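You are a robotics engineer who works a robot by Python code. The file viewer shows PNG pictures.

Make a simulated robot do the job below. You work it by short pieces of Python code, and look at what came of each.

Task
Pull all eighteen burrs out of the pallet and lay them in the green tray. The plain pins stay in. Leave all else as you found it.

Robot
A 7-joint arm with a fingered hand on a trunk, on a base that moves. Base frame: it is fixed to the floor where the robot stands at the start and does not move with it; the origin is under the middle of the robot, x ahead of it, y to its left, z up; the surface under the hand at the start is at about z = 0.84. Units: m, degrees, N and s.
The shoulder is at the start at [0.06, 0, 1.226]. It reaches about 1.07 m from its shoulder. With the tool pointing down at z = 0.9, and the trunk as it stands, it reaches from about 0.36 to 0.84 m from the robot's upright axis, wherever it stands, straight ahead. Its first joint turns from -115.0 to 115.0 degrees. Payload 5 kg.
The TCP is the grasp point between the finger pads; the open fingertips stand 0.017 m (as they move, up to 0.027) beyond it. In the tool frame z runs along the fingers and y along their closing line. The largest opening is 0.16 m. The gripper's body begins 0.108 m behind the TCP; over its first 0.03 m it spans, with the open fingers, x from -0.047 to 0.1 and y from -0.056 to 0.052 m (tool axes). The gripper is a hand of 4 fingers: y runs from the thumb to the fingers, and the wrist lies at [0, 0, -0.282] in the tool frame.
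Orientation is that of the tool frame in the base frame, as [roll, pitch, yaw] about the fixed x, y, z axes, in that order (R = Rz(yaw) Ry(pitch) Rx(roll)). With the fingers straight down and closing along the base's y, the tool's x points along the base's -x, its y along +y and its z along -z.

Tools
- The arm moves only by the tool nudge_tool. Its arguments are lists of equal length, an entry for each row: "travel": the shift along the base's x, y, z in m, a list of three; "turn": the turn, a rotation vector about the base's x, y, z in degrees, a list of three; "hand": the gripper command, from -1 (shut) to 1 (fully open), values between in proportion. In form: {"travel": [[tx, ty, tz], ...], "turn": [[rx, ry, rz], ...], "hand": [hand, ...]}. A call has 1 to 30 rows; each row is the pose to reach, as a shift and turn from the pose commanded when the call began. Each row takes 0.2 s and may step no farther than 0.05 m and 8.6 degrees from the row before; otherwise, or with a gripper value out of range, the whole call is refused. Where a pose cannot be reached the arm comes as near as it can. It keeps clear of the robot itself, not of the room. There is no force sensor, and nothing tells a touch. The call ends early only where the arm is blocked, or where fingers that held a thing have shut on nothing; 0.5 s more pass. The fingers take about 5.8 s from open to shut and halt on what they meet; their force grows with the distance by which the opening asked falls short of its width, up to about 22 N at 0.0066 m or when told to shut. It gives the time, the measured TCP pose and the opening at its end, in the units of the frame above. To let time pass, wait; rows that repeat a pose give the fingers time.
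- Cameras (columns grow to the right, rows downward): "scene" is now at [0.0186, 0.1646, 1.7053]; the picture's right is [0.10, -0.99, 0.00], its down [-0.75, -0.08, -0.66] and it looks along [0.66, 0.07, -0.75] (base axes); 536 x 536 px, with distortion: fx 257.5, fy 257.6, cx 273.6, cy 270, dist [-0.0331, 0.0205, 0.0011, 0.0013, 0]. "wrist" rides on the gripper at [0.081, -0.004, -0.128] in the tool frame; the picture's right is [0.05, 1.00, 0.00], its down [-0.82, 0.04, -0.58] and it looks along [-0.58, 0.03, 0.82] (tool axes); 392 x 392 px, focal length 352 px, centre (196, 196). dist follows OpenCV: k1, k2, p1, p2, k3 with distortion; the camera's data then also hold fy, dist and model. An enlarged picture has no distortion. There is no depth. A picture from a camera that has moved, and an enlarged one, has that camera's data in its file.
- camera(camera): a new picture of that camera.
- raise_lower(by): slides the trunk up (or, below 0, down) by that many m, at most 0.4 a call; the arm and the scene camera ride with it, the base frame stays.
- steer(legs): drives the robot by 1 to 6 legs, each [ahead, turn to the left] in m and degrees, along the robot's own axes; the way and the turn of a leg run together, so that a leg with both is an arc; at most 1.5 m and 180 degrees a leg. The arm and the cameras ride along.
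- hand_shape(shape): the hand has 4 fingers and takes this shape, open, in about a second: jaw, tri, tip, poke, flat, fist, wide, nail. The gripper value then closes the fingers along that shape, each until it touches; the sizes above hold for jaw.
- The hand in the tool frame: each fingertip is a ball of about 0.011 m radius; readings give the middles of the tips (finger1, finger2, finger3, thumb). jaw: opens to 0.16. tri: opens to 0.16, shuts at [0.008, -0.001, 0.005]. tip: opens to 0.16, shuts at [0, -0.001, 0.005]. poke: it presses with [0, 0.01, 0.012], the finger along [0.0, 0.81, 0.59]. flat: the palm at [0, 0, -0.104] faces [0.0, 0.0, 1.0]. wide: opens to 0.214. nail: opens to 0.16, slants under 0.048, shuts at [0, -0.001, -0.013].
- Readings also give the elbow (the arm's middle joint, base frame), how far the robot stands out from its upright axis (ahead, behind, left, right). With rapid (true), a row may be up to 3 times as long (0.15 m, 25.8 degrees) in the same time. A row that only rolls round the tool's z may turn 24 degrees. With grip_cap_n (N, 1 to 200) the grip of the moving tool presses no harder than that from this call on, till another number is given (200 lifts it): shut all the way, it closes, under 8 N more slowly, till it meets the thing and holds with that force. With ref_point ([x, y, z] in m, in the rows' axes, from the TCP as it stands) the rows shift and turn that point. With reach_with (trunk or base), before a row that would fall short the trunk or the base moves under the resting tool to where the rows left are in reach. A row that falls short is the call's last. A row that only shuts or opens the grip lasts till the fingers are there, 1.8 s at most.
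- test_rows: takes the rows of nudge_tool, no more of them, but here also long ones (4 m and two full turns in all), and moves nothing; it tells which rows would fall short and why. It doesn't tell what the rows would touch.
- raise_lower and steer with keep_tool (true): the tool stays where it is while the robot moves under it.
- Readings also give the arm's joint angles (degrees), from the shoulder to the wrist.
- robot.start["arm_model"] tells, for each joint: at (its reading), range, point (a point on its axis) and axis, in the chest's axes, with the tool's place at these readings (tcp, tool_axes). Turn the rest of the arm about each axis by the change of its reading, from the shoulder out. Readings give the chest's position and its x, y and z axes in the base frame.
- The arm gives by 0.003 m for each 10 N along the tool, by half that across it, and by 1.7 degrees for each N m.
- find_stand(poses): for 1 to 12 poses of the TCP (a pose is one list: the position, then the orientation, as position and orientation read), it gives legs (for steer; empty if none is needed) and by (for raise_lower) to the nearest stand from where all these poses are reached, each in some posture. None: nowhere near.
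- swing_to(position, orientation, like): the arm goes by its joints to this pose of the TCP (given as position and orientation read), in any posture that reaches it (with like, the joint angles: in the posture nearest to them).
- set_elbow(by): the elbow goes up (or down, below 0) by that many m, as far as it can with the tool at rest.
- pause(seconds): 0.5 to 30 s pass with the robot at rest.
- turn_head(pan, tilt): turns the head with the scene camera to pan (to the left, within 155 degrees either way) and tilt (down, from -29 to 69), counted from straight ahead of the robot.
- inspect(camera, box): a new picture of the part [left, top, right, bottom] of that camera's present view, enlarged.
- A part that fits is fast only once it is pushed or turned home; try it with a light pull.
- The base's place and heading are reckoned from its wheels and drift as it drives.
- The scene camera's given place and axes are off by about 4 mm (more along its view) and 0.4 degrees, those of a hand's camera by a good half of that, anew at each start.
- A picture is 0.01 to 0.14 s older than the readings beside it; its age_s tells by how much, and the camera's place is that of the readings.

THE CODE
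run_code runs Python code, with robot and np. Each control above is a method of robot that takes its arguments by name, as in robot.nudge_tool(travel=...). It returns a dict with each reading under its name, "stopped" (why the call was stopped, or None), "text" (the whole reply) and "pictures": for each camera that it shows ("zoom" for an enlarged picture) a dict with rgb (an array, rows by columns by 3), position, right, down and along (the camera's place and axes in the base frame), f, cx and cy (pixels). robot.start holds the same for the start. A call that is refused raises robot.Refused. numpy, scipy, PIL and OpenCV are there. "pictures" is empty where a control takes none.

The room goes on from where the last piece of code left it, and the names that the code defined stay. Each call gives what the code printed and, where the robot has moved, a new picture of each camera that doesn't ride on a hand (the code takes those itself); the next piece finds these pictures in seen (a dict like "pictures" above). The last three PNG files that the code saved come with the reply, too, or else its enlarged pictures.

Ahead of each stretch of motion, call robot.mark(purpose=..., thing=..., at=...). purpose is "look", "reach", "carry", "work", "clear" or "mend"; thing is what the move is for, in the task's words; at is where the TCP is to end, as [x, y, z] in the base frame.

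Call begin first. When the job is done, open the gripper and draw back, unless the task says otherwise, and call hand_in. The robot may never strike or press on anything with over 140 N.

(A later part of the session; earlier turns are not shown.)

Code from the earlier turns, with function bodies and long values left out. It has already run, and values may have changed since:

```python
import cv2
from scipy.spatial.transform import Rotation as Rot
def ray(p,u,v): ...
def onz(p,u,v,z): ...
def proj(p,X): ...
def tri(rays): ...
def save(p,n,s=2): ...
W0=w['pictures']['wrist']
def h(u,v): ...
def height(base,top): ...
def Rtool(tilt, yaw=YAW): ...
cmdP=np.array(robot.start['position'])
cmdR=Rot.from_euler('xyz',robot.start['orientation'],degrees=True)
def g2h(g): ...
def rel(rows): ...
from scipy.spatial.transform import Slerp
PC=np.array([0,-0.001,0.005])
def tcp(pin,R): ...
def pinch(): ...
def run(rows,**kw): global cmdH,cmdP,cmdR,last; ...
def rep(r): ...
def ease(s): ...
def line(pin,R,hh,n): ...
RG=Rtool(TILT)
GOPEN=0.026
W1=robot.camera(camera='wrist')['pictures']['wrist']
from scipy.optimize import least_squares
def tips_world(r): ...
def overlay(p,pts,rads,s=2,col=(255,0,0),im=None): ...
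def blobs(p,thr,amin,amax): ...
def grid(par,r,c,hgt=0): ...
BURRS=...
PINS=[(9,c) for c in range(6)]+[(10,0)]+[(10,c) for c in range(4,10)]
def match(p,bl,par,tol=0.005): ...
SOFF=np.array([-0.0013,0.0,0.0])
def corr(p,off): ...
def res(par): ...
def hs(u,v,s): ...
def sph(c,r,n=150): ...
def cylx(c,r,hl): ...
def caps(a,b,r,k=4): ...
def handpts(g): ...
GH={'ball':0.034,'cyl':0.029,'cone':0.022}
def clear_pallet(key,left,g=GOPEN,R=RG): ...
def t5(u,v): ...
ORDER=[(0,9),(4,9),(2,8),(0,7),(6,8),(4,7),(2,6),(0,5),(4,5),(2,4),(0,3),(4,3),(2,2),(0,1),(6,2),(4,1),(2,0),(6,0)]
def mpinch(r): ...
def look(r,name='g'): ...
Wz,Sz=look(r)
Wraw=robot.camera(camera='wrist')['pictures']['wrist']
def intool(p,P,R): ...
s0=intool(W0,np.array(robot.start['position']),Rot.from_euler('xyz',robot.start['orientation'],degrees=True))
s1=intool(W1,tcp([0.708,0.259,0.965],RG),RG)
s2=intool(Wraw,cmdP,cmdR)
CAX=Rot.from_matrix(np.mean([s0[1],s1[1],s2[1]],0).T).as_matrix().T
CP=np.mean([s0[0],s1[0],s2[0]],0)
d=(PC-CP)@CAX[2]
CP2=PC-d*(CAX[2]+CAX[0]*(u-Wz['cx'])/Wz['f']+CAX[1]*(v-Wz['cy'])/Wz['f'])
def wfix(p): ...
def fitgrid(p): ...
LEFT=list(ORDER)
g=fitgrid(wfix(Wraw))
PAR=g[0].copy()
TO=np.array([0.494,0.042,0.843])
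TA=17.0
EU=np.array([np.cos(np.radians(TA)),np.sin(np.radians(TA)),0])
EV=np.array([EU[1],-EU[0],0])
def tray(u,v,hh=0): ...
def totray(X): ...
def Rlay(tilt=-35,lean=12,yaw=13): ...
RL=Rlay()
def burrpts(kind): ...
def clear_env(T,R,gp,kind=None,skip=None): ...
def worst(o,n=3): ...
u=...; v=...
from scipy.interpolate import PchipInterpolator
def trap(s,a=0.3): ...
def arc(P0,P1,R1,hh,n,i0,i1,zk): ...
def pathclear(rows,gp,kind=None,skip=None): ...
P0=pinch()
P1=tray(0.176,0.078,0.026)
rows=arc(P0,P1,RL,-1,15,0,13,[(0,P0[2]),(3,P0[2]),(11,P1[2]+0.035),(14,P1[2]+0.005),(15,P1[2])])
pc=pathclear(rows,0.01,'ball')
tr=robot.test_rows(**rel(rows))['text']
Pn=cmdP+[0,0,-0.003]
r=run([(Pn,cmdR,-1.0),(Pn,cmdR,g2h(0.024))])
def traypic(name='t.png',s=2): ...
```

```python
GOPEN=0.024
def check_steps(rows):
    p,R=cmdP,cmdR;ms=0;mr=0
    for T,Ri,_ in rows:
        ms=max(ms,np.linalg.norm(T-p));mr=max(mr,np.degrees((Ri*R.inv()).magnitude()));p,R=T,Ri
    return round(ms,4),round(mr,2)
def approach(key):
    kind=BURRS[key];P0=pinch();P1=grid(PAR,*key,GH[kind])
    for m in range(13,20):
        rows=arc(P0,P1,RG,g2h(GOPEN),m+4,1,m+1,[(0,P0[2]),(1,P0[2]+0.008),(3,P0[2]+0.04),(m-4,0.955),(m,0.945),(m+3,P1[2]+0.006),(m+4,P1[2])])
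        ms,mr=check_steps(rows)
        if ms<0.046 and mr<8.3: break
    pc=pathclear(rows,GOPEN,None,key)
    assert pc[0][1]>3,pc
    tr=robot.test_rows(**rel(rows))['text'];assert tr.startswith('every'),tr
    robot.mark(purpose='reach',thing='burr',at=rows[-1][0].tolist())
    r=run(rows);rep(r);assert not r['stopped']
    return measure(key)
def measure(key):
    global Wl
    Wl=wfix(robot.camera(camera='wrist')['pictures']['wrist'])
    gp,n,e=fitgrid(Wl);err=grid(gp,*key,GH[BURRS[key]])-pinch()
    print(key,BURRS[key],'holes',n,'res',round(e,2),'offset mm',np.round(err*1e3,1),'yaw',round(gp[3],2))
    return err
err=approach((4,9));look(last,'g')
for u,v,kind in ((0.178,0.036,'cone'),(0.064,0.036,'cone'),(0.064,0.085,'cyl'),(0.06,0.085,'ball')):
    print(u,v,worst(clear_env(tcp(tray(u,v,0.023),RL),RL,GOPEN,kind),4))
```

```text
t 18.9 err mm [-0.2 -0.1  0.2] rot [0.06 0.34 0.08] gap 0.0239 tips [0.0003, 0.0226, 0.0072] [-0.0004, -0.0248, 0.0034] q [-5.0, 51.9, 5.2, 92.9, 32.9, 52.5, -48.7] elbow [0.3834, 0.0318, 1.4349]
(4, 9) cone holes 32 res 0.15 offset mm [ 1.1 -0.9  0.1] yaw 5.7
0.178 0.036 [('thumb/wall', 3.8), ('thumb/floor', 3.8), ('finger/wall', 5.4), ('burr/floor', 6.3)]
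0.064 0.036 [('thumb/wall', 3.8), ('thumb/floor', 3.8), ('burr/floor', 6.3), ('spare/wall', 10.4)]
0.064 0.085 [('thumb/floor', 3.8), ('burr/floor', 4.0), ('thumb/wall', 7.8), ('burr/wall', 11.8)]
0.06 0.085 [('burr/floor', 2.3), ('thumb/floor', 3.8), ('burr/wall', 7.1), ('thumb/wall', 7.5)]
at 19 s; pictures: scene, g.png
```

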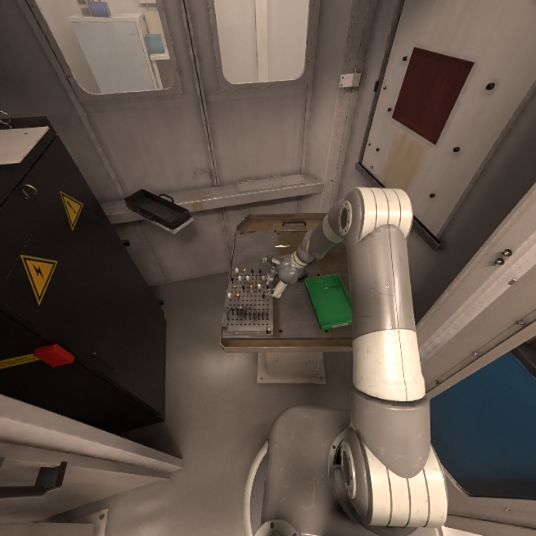

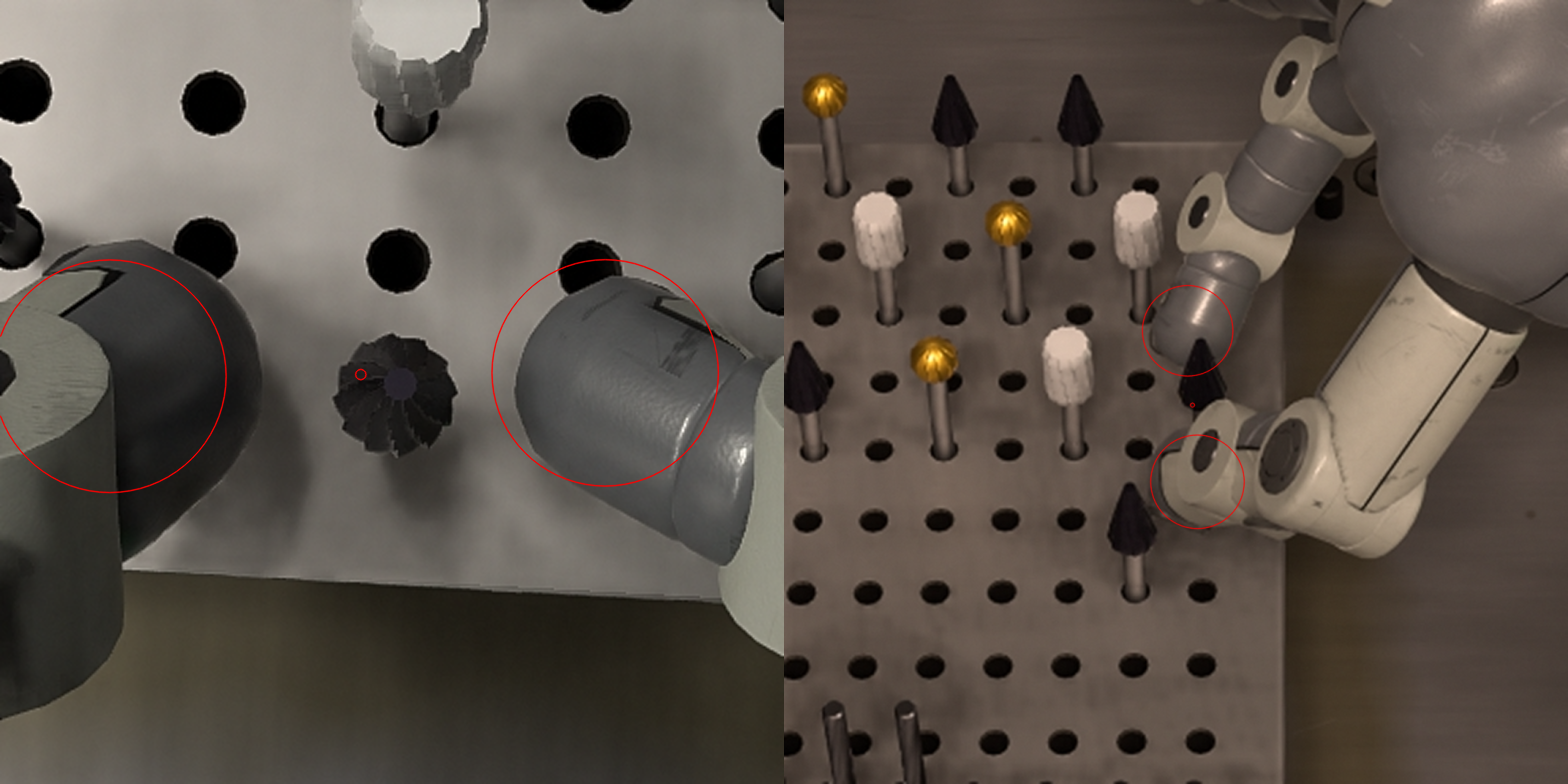

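```python
def grasp(err):
    e=np.array([err[0],err[1],0.0]);assert np.linalg.norm(err)<0.005
    if np.linalg.norm(e)>0.0008: rows=[(cmdP+e,cmdR,g2h(0.019)),(cmdP+e,cmdR,-1.0)]
    else: rows=[(cmdP,cmdR,-1.0)]
    r=run(rows,grip_cap_n=10);print('t',r['t'],'gap',r['finger_gap']);return r
r=grasp(err);look(r,'g');rep(r)
```

```text
t 20.5 gap 0.009
t 20.5 err mm [0.1 0.3 0.9] rot [-0.03  0.24  0.22] gap 0.009 tips [-0.0002, 0.0116, 0.0059] [-0.0003, -0.0173, 0.004] q [-5.0, 51.9, 5.1, 92.7, 32.8, 52.6, -48.7] elbow [0.3834, 0.0318, 1.4349]
at 20 s; pictures: scene, g.png
```

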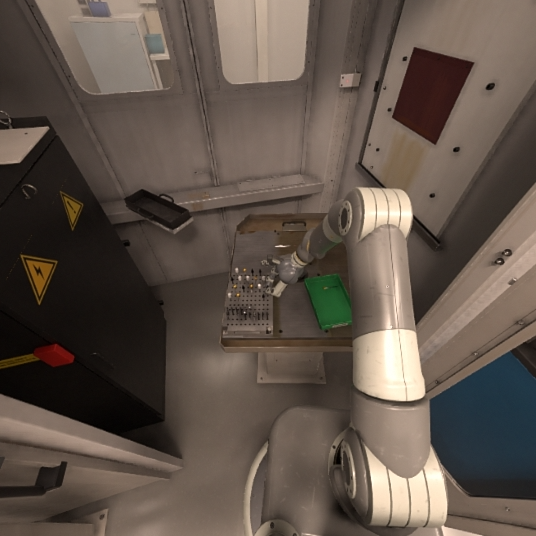

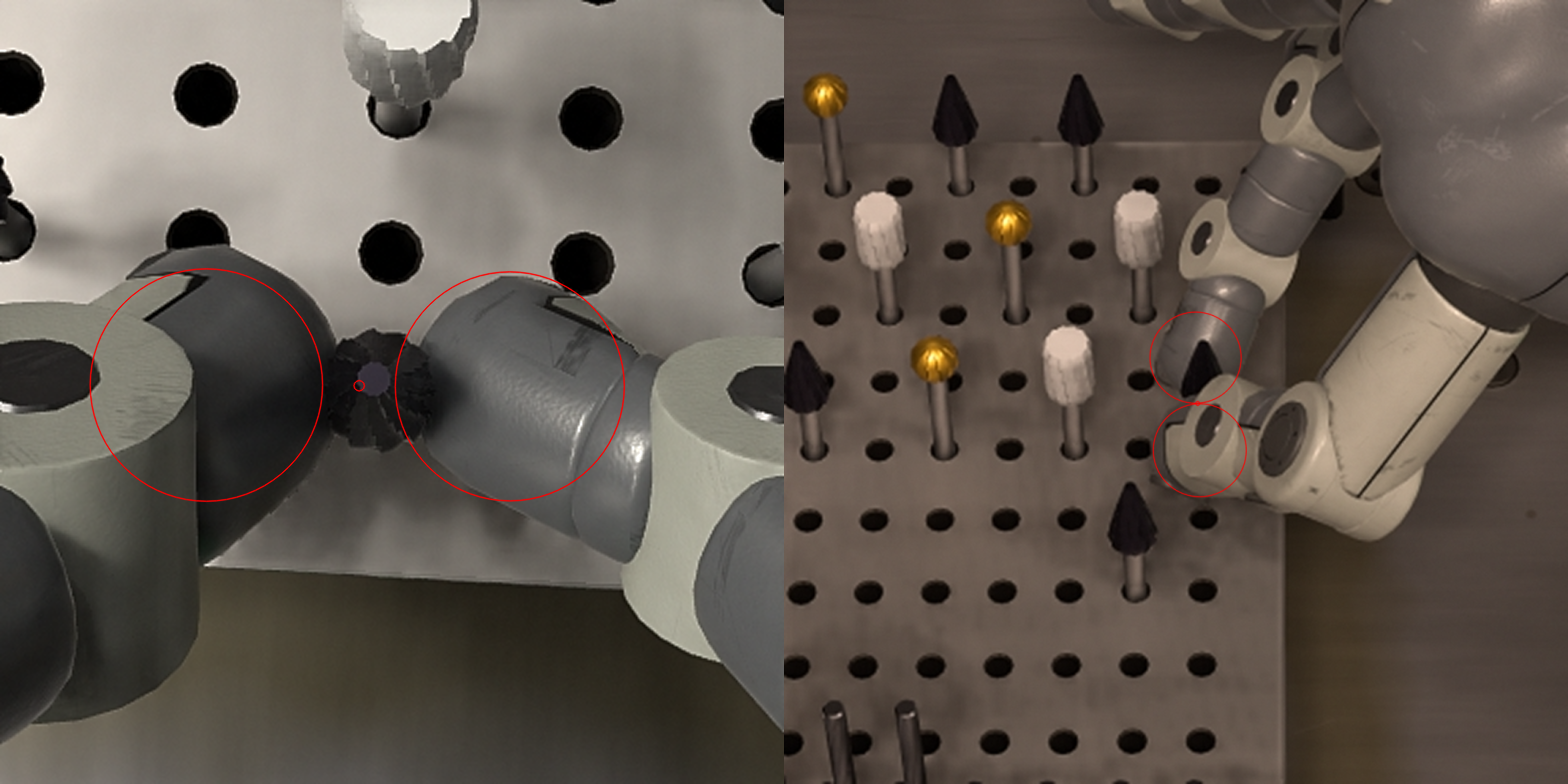

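```python
def carry(key,u,v,hh=0.023):
    kind=BURRS[key];P0=pinch();P1=tray(u,v,hh)
    for m in range(13,20):
        rows=arc(P0,P1,RL,-1.0,m+5,3.2,m+3,[(0,P0[2]),(1,P0[2]+0.004),(2,P0[2]+0.015),(3,P0[2]+0.029),(4,P0[2]+0.04),(6,P0[2]+0.047),(m+1,P1[2]+0.036),(m+4,P1[2]+0.005),(m+5,P1[2])])
        ms,mr=check_steps(rows)
        if ms<0.046 and mr<8.4: break
    pc=pathclear(rows[:-1],0.01,kind,key);assert pc[0][1]>2.5,pc
    tr=robot.test_rows(**rel(rows))['text'];assert tr.startswith('every'),tr
    robot.mark(purpose='carry',thing='burr',at=rows[-1][0].tolist())
    r=run(rows);rep(r);assert not r['stopped']
    assert r['finger_gap']>0.005,'grip lost'
    LEFT.remove(key);return r
def release():
    robot.mark(purpose='clear',thing='burr',at=cmdP.tolist())
    r=run([(cmdP,cmdR,g2h(GOPEN))]);print('t',r['t'],'gap',r['finger_gap']);return r
r=carry((4,9),0.170,0.038,0.022);look(r,'g')
r=release();look(r,'g2')
```

```text
t 24.5 err mm [ 0.4  1.8 -0.4] rot [-0.07  0.03 -0.14] gap 0.009 tips [-0.0002, 0.0116, 0.0059] [-0.0003, -0.0173, 0.004] q [-54.4, 66.5, -44.8, 96.4, -0.8, 31.8, 8.3] elbow [0.2978, 0.2846, 1.3535]
t 26.2 gap 0.0249
at 26 s; pictures: scene, g.png, g2.png
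```

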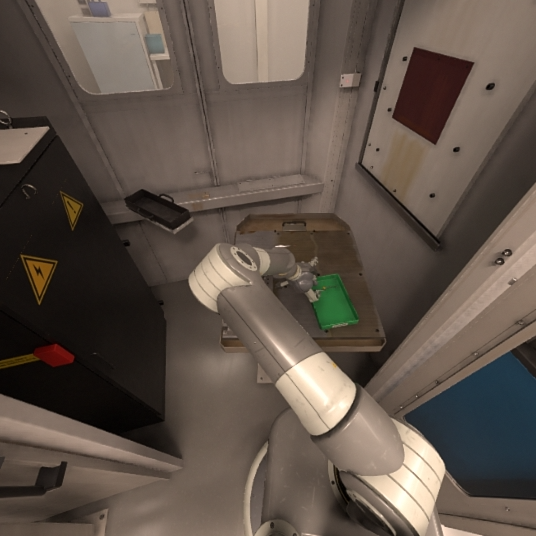

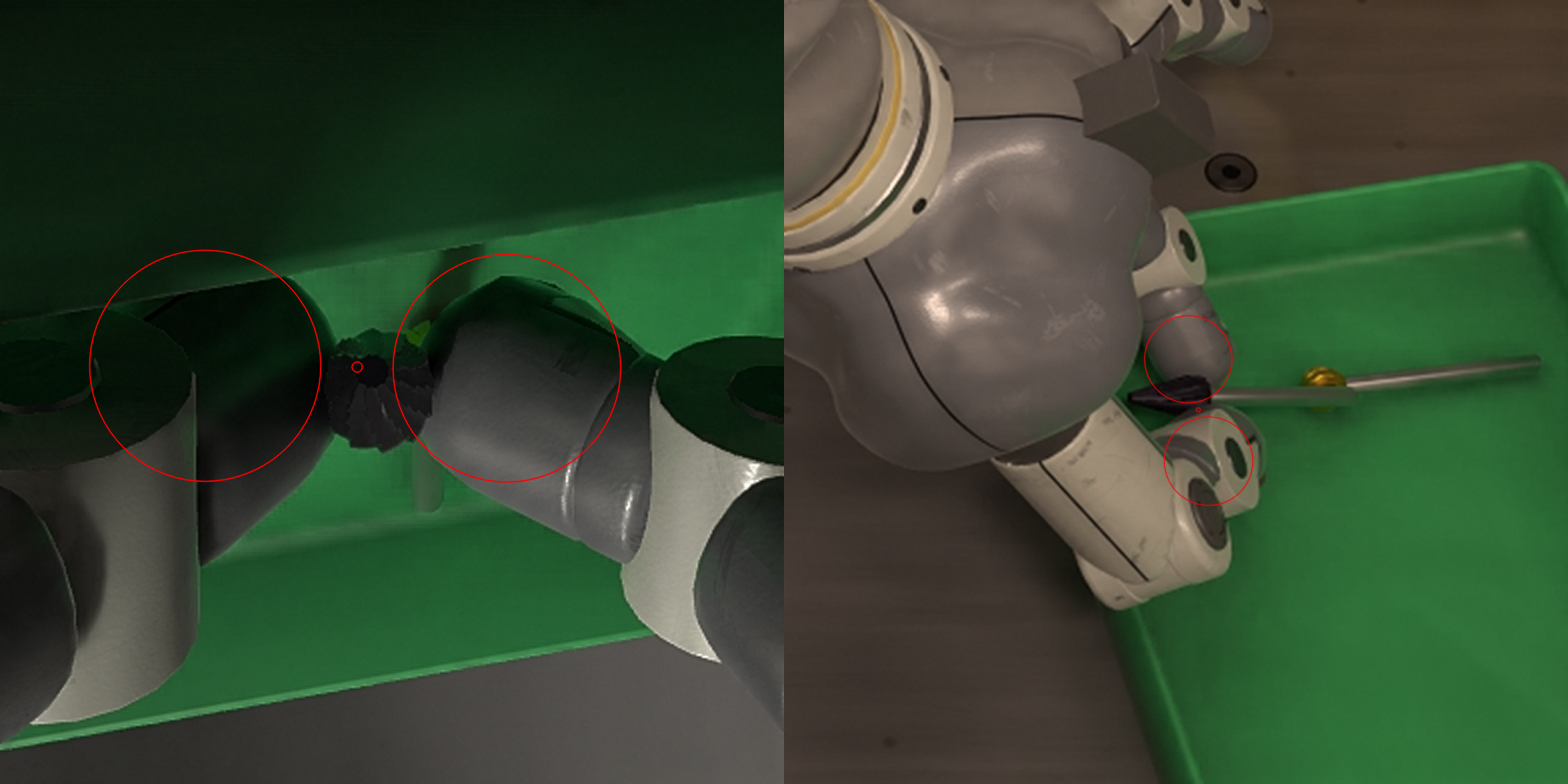

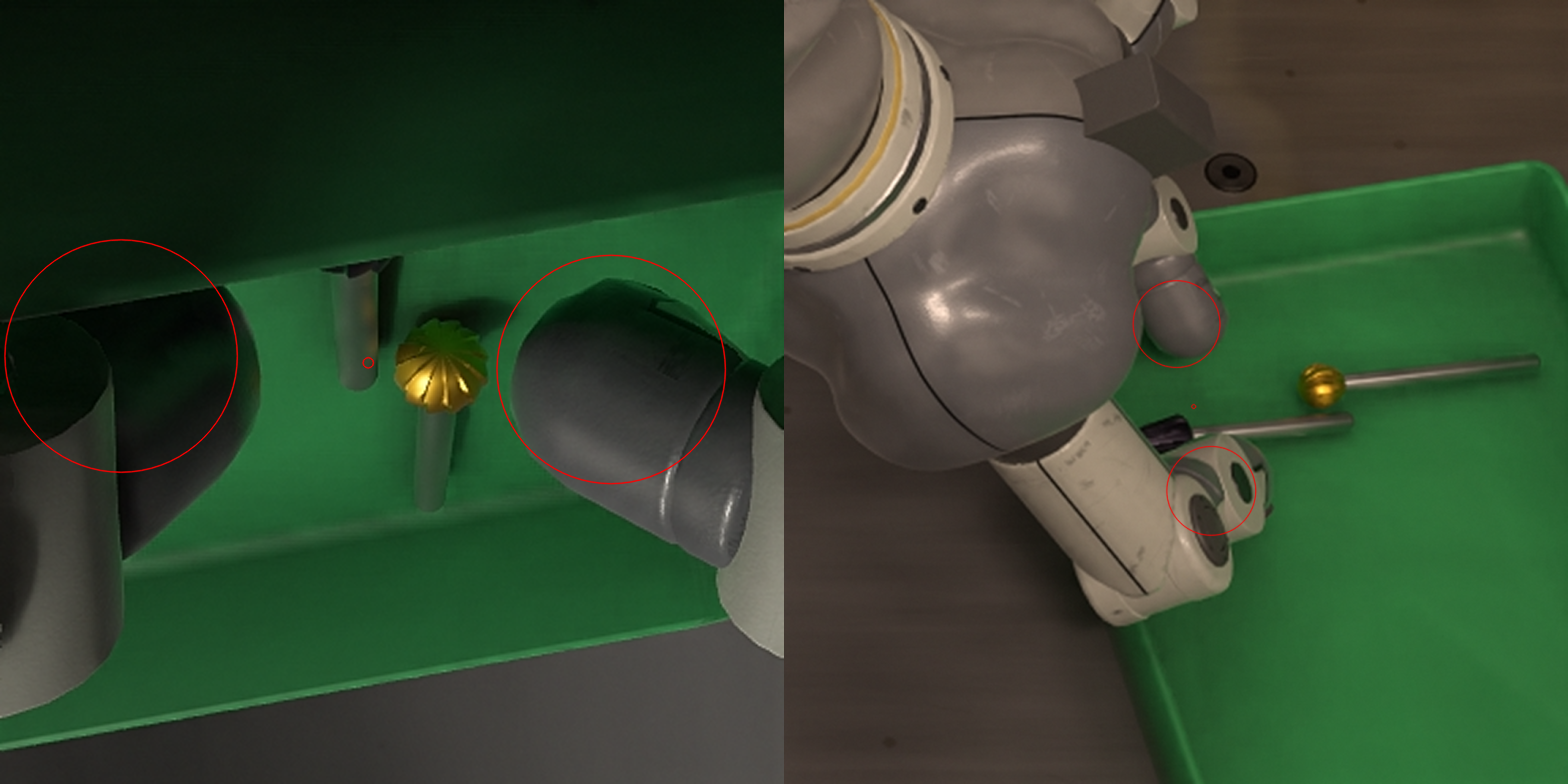

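```python
GH['cyl']=0.027
SLOT={}
for i,k in enumerate([(2,8),(4,7),(2,6),(4,5),(0,3),(2,2),(6,2),(4,1)]): SLOT[k]=(0.176-0.0145*(i+1),0.086 if BURRS[k]=='ball' else 0.093,0.023 if BURRS[k]=='ball' else 0.022)
for i,k in enumerate([(0,7),(6,8),(0,5),(2,4),(4,3),(0,1),(2,0),(6,0)]): SLOT[k]=(0.170-0.0138*(i+1),0.037,0.022)
PAR[:2]+=0.5*np.array([0.0011,-0.0009])
def wz(): return cv2.resize(robot.inspect(camera='wrist',box=[110,90,280,260])['pictures']['zoom']['rgb'],(392,392))
def crop(p): return cv2.resize(p['rgb'][90:260,110:280],(392,392),interpolation=cv2.INTER_CUBIC)
def fetch(key,err):
    r=grasp(err);assert 0.0055<r['finger_gap']<0.014,'odd grip'
    carry(key,*SLOT[key]);release()
k=(2,8);err=approach(k);a=crop(Wl)
r=grasp(err);b=wz();assert 0.0055<r['finger_gap']<0.014
carry(k,*SLOT[k]);c=wz();release()
err=approach((0,7));d=crop(Wl)
save(np.hstack([a,b,c,d]),'g.png',1)
def overview():
    p=corr(robot.inspect(camera='scene',box=[297,268,367,338])['pictures']['zoom'],SOFF)
    q=robot.inspect(camera='scene',box=[212,255,297,340])['pictures']['zoom']
    save(cv2.resize(np.hstack([q['rgb'],p['rgb']]),None,fx=1.5,fy=1.5,interpolation=cv2.INTER_CUBIC),'t.png',1);return p
tp=overview()
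```

```text
t 30.1 err mm [ 0.9  0.6 -0.4] rot [-0.   -0.    0.15] gap 0.0245 tips [0.0005, 0.0216, 0.0055] [0.0005, -0.0252, 0.0039] q [-8.3, 55.7, 2.6, 83.2, 30.3, 57.3, -45.0] elbow [0.3973, 0.0494, 1.4124]
(2, 8) cyl holes 25 res 0.1 offset mm [-0.2  0.1  0.5] yaw 5.74
t 31.6 gap 0.01
t 35.7 err mm [0.7 1.2 0.8] rot [0.01 0.21 0.24] gap 0.01 tips [-0.0002, 0.0147, 0.0067] [0.0007, -0.0155, 0.0024] q [-49.1, 65.6, -44.5, 98.5, 1.4, 26.3, 4.1] elbow [0.3202, 0.2588, 1.3601]
t 37.2 gap 0.0246
t 41.0 err mm [ 0.4 -0.  -0.2] rot [-0.11  0.07  0.11] gap 0.025 tips [-0.0006, 0.0232, 0.0067] [0.0005, -0.0246, 0.0037] q [-10.5, 61.5, 1.1, 71.4, 27.2, 62.4, -41.3] elbow [0.412, 0.0654, 1.3754]
(0, 7) cone holes 15 res 0.08 offset mm [0.2 0.1 0. ] yaw 5.75
at 41 s; pictures: scene, g.png, t.png
```

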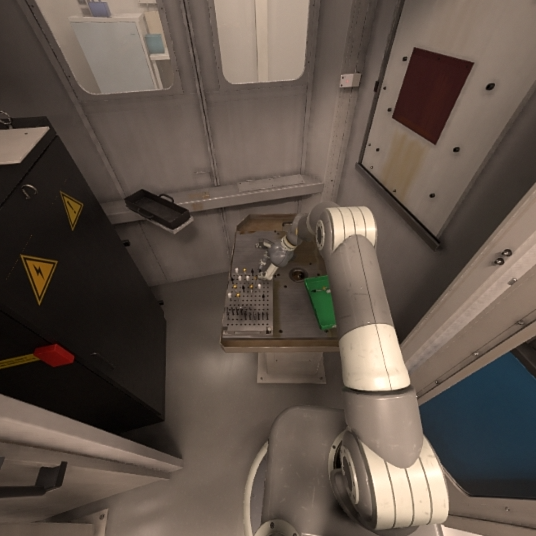

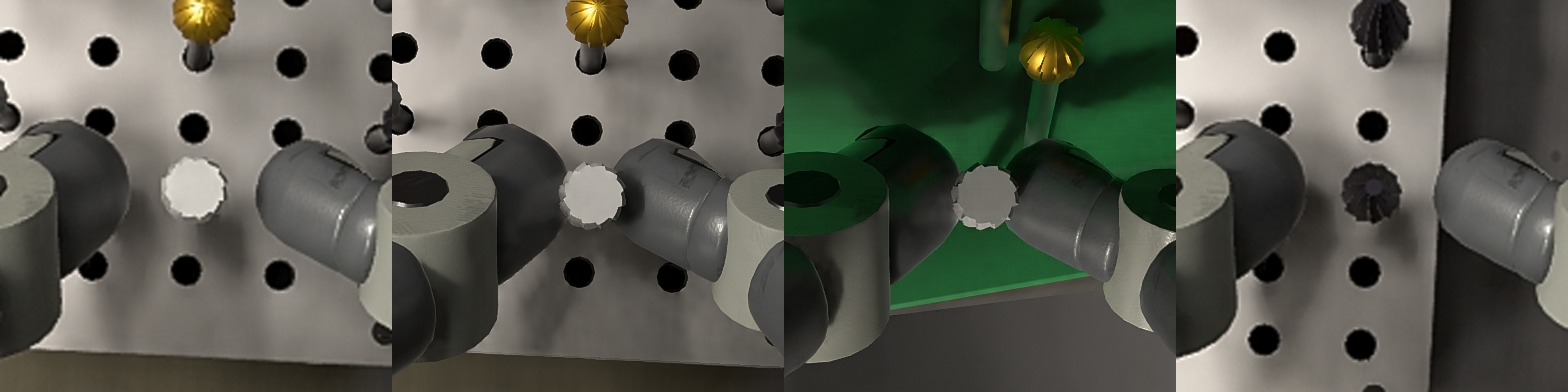

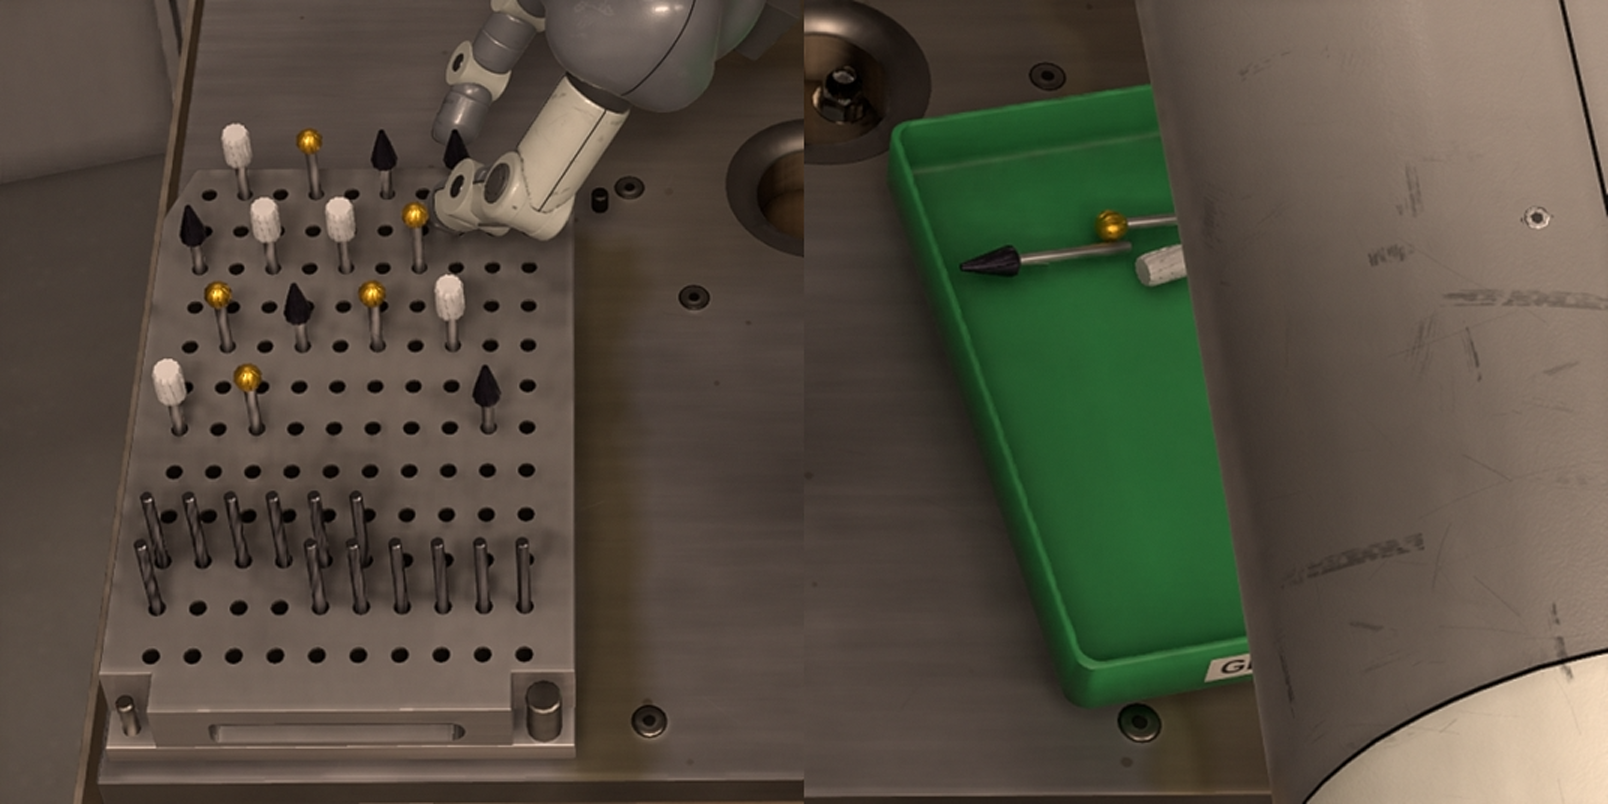

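```python
def cycle(keys,nxt):
    global err
    ims=[];trs=[]
    for i,k in enumerate(keys):
        fetch(k,err)
        trs.append(robot.inspect(camera='scene',box=[297,268,367,338])['pictures']['zoom']['rgb'])
        n=keys[i+1] if i+1<len(keys) else nxt
        if n: err=approach(n);ims.append(crop(Wl))
    if ims: save(np.hstack(ims),'g.png',1)
    save(np.hstack(trs),'g2.png',1);return overview()
tp=cycle([(0,7),(6,8),(4,7)],(2,6))
```

```text
t 42.7 gap 0.009
t 46.7 err mm [-0.1  1.2 -0.1] rot [ 0.22  0.14 -0.2 ] gap 0.0087 tips [0.0002, 0.0134, 0.0059] [0.0001, -0.0162, 0.0039] q [-55.5, 65.6, -45.0, 99.2, 0.5, 30.0, 8.1] elbow [0.2894, 0.2844, 1.3623]
t 48.2 gap 0.0237
t 52.0 err mm [1.1 1.3 0.8] rot [-0.   -0.   -0.25] gap 0.0239 tips [-0.0004, 0.0225, 0.0057] [-0.0002, -0.0252, 0.0041] q [-5.7, 48.0, 6.2, 101.9, 39.3, 46.7, -51.6] elbow [0.3693, 0.039, 1.4525]
(6, 8) cone holes 30 res 0.11 offset mm [ 0.1 -0.6  0.6] yaw 6.03
t 53.5 gap 0.0087
t 57.5 err mm [-2.   0.6 -0.9] rot [ 0.04 -0.21 -0.07] gap 0.0079 tips [-0.0001, 0.0142, 0.0061] [0.0002, -0.0145, 0.0039] q [-57.1, 65.2, -45.7, 102.4, 2.2, 27.7, 8.4] elbow [0.2793, 0.2881, 1.3634]
t 59.0 gap 0.0235
t 62.9 err mm [-0.2  0.4  0.8] rot [-0.19 -0.1  -0.01] gap 0.0235 tips [0.0003, 0.0225, 0.0057] [-0.0001, -0.0247, 0.003] q [-9.4, 51.3, 3.5, 92.9, 35.9, 51.5, -47.3] elbow [0.3816, 0.0574, 1.438]
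(4, 7) cyl holes 39 res 0.13 offset mm [ 0.4 -0.5  0.5] yaw 5.77
t 64.4 gap 0.0082
t 68.5 err mm [0.3 1.3 0.9] rot [-0.08  0.03  0.16] gap 0.0083 tips [0.0002, 0.0155, 0.0057] [-0.0005, -0.0152, 0.0034] q [-50.5, 65.0, -45.2, 101.7, 3.2, 24.1, 3.8] elbow [0.3155, 0.2615, 1.3628]
t 70.1 gap 0.023
t 74.0 err mm [ 0.7  1.1 -0.4] rot [-0.1  -0.01  0.05] gap 0.0231 tips [-0.0004, 0.0222, 0.0071] [0.0007, -0.0242, 0.0042] q [-12.0, 55.1, 1.5, 82.8, 32.1, 56.8, -42.8] elbow [0.3918, 0.0705, 1.4172]
(2, 6) ball holes 34 res 0.16 offset mm [ 0.2 -0.6  0. ] yaw 5.85
at 74 s; pictures: scene, g.png, g2.png, t.png
```

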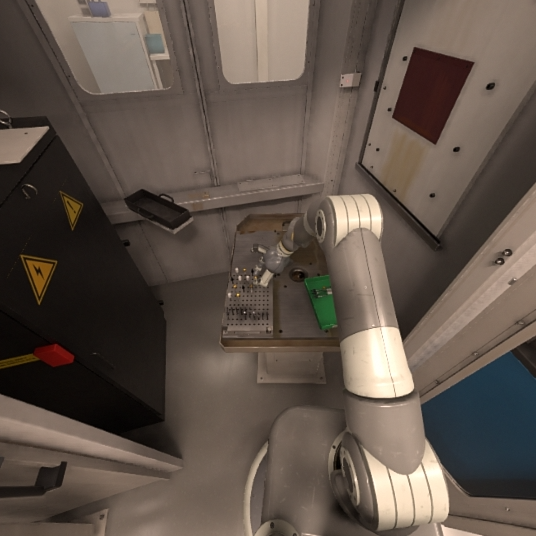

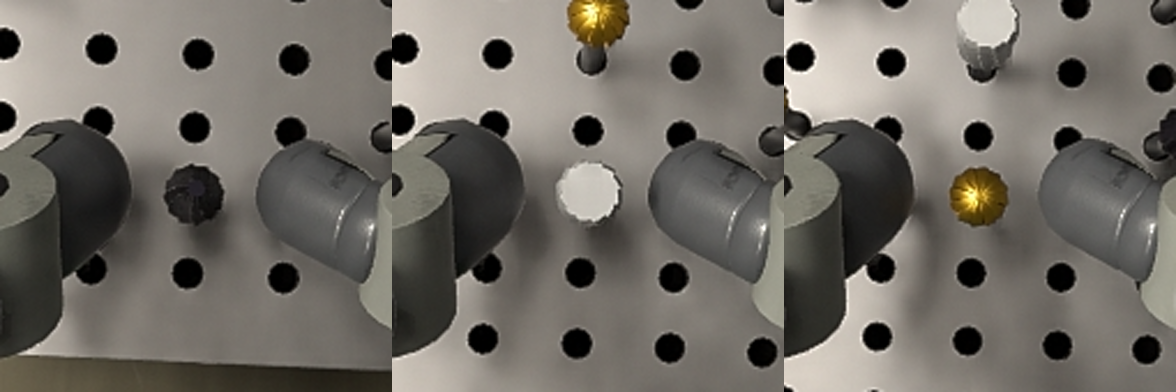

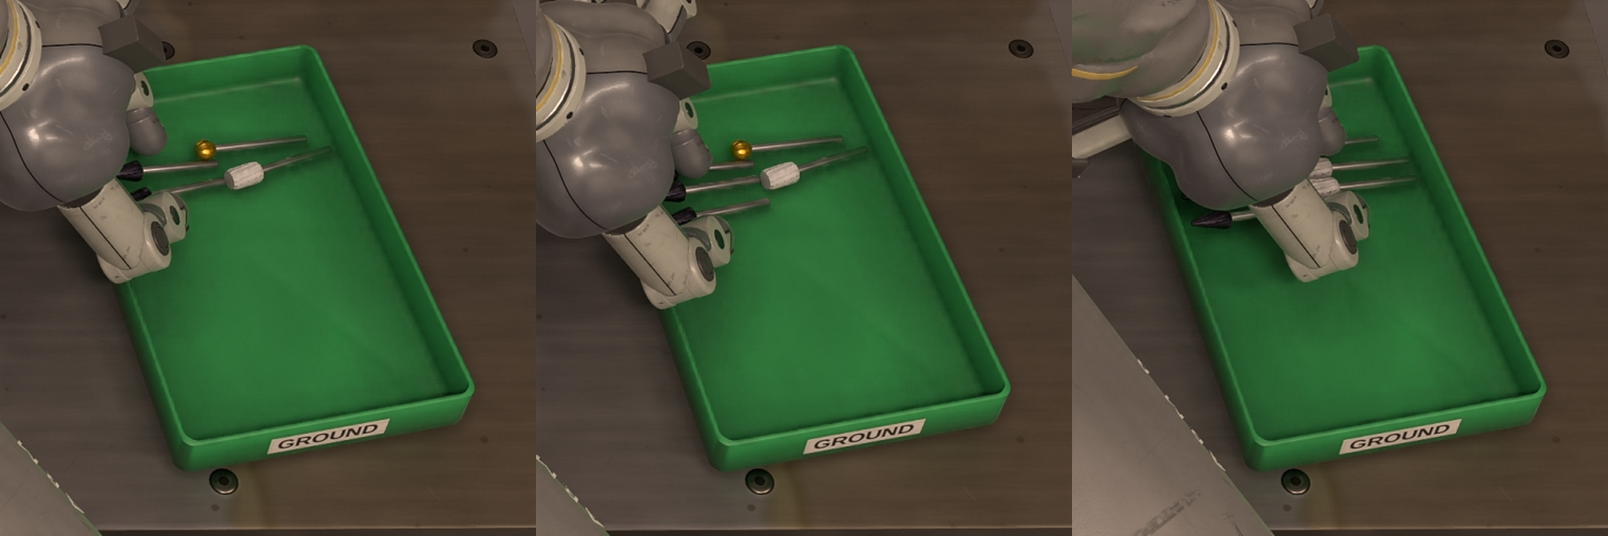

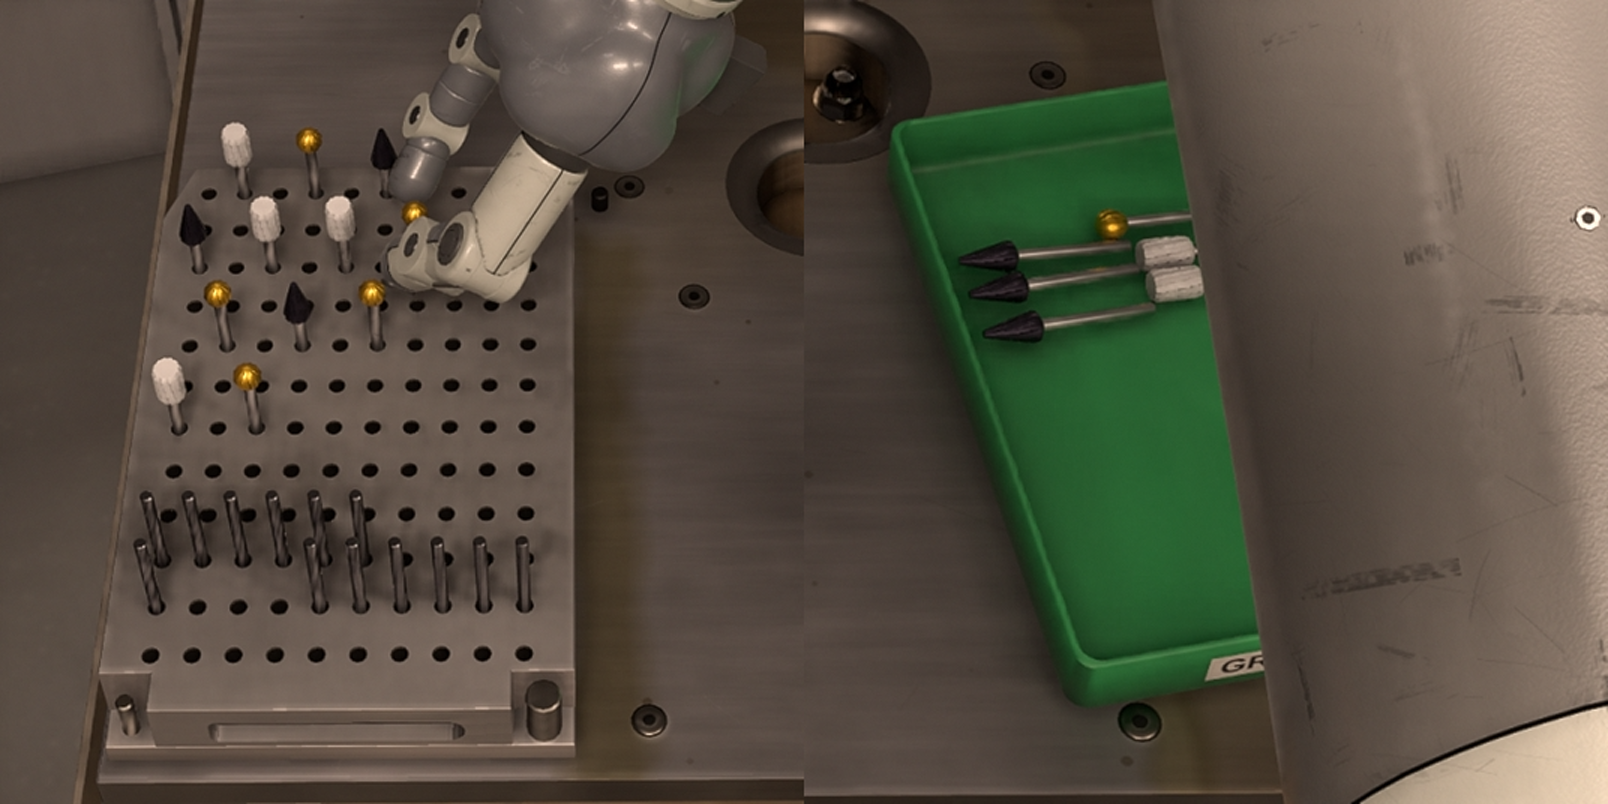

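```python
PAR[1]-=0.0003
tp=cycle([(2,6),(0,5),(4,5),(2,4)],(0,3))
```

```text
t 75.5 gap 0.0053
Traceback (most recent call last):
  File "code20", line 2, in <module>
    tp=cycle([(2,6),(0,5),(4,5),(2,4)],(0,3))
  File "code19", line 5, in cycle
    fetch(k,err)
    ~~~~~^^^^^^^
  File "code18", line 9, in fetch
    r=grasp(err);assert 0.0055<r['finger_gap']<0.014,'odd grip'
                        ^^^^^^^^^^^^^^^^^^^^^^^^^^^^
AssertionError: odd grip
at 75 s; pictures: scene
```

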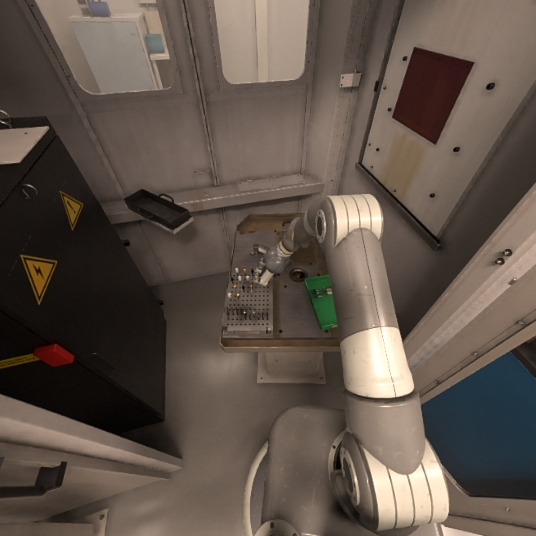

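```python
look(last,'g');rep(last)
```

```text
t 75.5 err mm [ 1.1 -0.9 -0.7] rot [-0.09 -0.09  0.09] gap 0.0053 tips [0.0003, 0.009, 0.005] [-0.0003, -0.0141, 0.0034] q [-11.9, 55.1, 1.5, 82.8, 32.2, 56.6, -42.9] elbow [0.3913, 0.0685, 1.4136]
at 75 s; pictures: g.png
```

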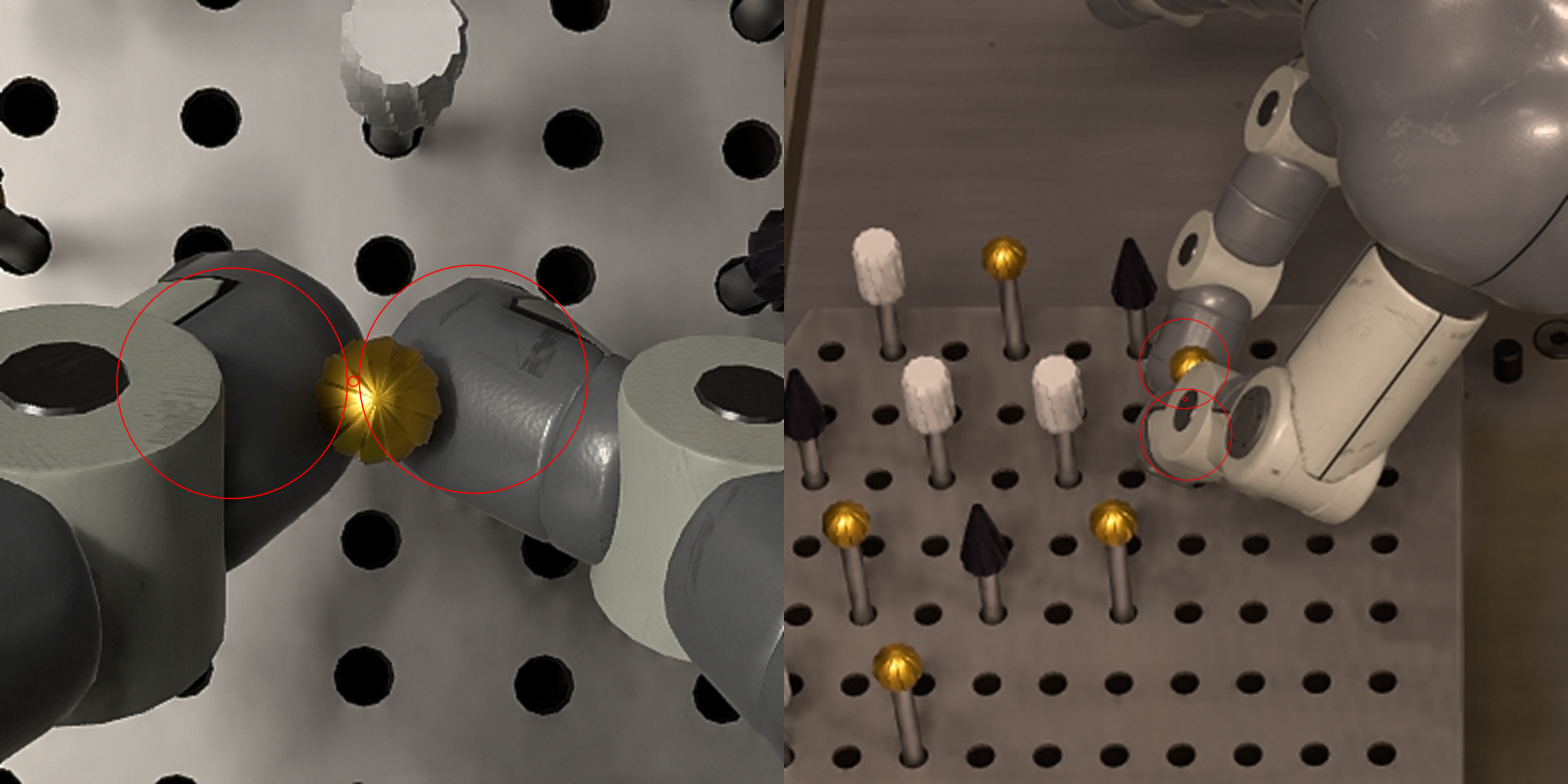

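```python
robot.mark(purpose='work',thing='burr',at=(cmdP+[0,0,0.008]).tolist())
r=run(line(pinch()+[0,0,0.008],RG,-1.0,2));rep(r);look(r,'g');
```

```text
t 76.4 err mm [0.1 1.  0.9] rot [-0.09 -0.09  0.09] gap 0.0052 tips [0.0003, 0.009, 0.005] [-0.0003, -0.0141, 0.0034] q [-12.0, 54.3, 1.4, 83.1, 31.8, 57.1, -42.5] elbow [0.3888, 0.0714, 1.421]
at 76 s; pictures: scene, g.png
```

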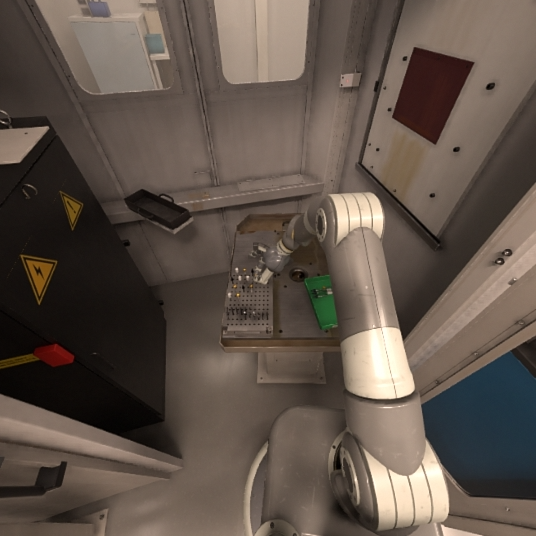

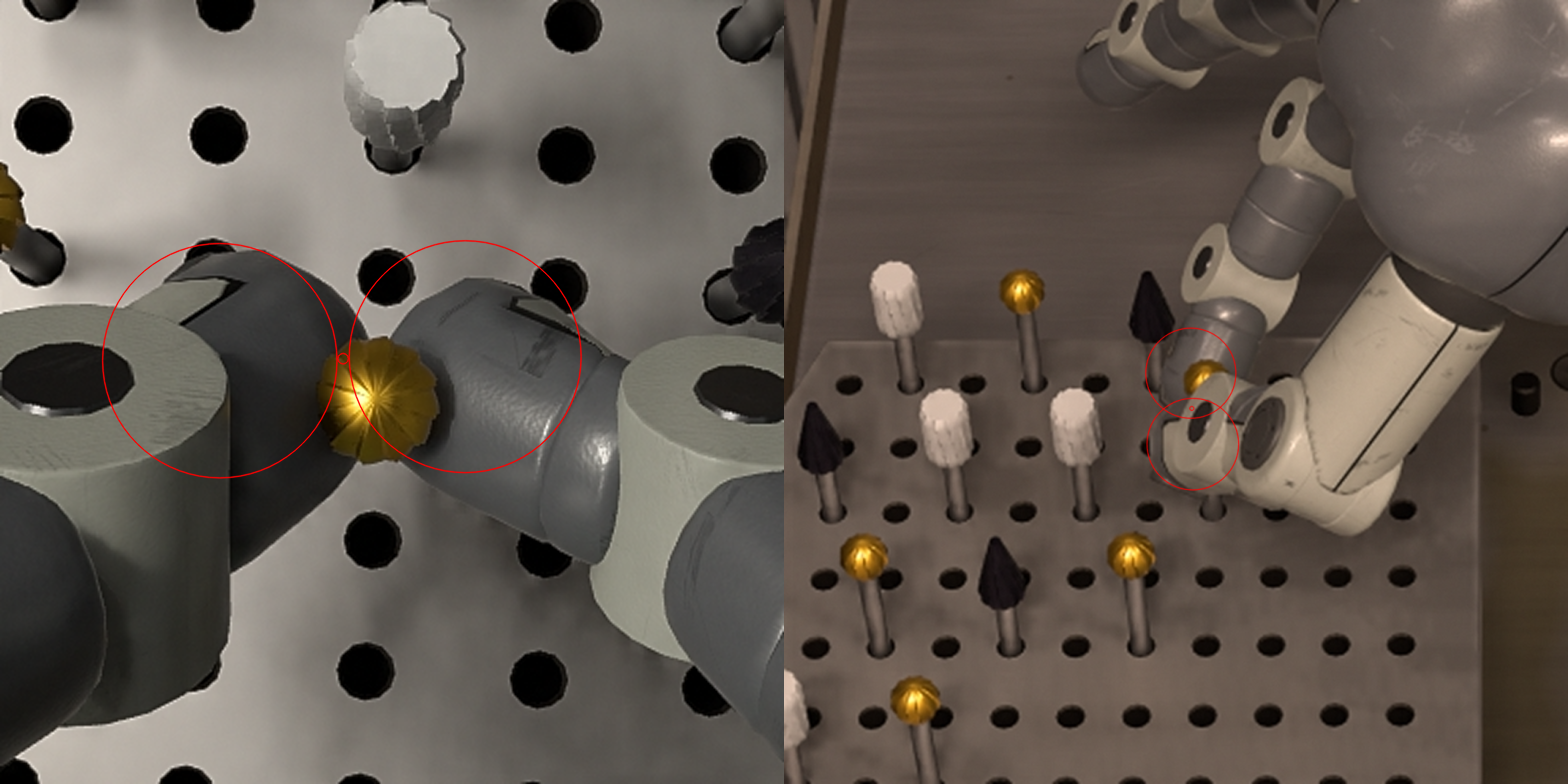

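```python
def carry(key,u,v,hh=0.023,lift=1.0):
    kind=BURRS[key];P0=pinch();P1=tray(u,v,hh)
    for m in range(13,20):
        rows=arc(P0,P1,RL,-1.0,m+5,3.2,m+3,[(0,P0[2]),(1,P0[2]+0.004*lift),(2,P0[2]+0.015*lift),(3,P0[2]+0.029*lift),(4,P0[2]+0.04*lift),(6,P0[2]+0.047*lift),(m+1,P1[2]+0.036),(m+4,P1[2]+0.005),(m+5,P1[2])])
        ms,mr=check_steps(rows)
        if ms<0.046 and mr<8.4: break
    pc=pathclear(rows[:-1],0.01,kind,key);assert pc[0][1]>2.5,pc
    tr=robot.test_rows(**rel(rows))['text'];assert tr.startswith('every'),tr
    robot.mark(purpose='carry',thing='burr',at=rows[-1][0].tolist())
    r=run(rows);rep(r);assert not r['stopped']
    assert r['finger_gap']>0.003,'grip lost'
    LEFT.remove(key);return r
GH['ball']=0.0266
r=carry((2,6),SLOT[(2,6)][0],0.093,0.022,lift=0.8);look(r,'g');release();tp=traypic()
```

```text
t 80.5 err mm [-0.7  0.2  0.3] rot [-0.16 -0.14  0.07] gap 0.0021 tips [0.0003, 0.0104, 0.0059] [0.0, -0.0137, 0.0039] q [-51.4, 64.0, -45.2, 104.7, 3.2, 21.7, 5.1] elbow [0.3084, 0.2623, 1.3709]
Traceback (most recent call last):
  File "code23", line 14, in <module>
    r=carry((2,6),SLOT[(2,6)][0],0.093,0.022,lift=0.8);look(r,'g');release();tp=traypic()
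  File "code23", line 11, in carry
    assert r['finger_gap']>0.003,'grip lost'
           ^^^^^^^^^^^^^^^^^^^^^
AssertionError: grip lost
at 81 s; pictures: scene
```

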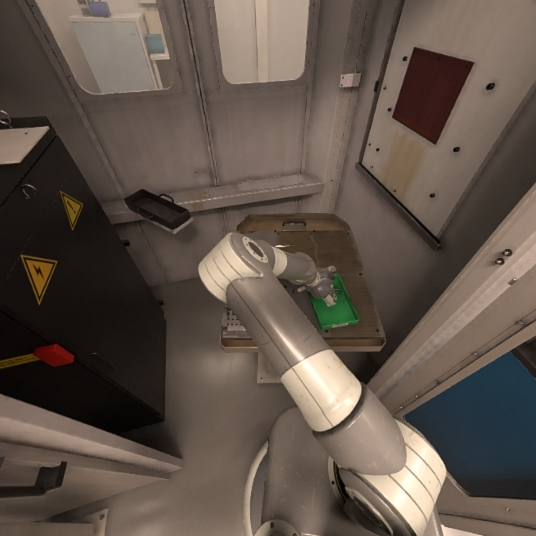

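```python
look(last,'g');tp=traypic()
```

```text
at 81 s; pictures: g.png, t.png
```

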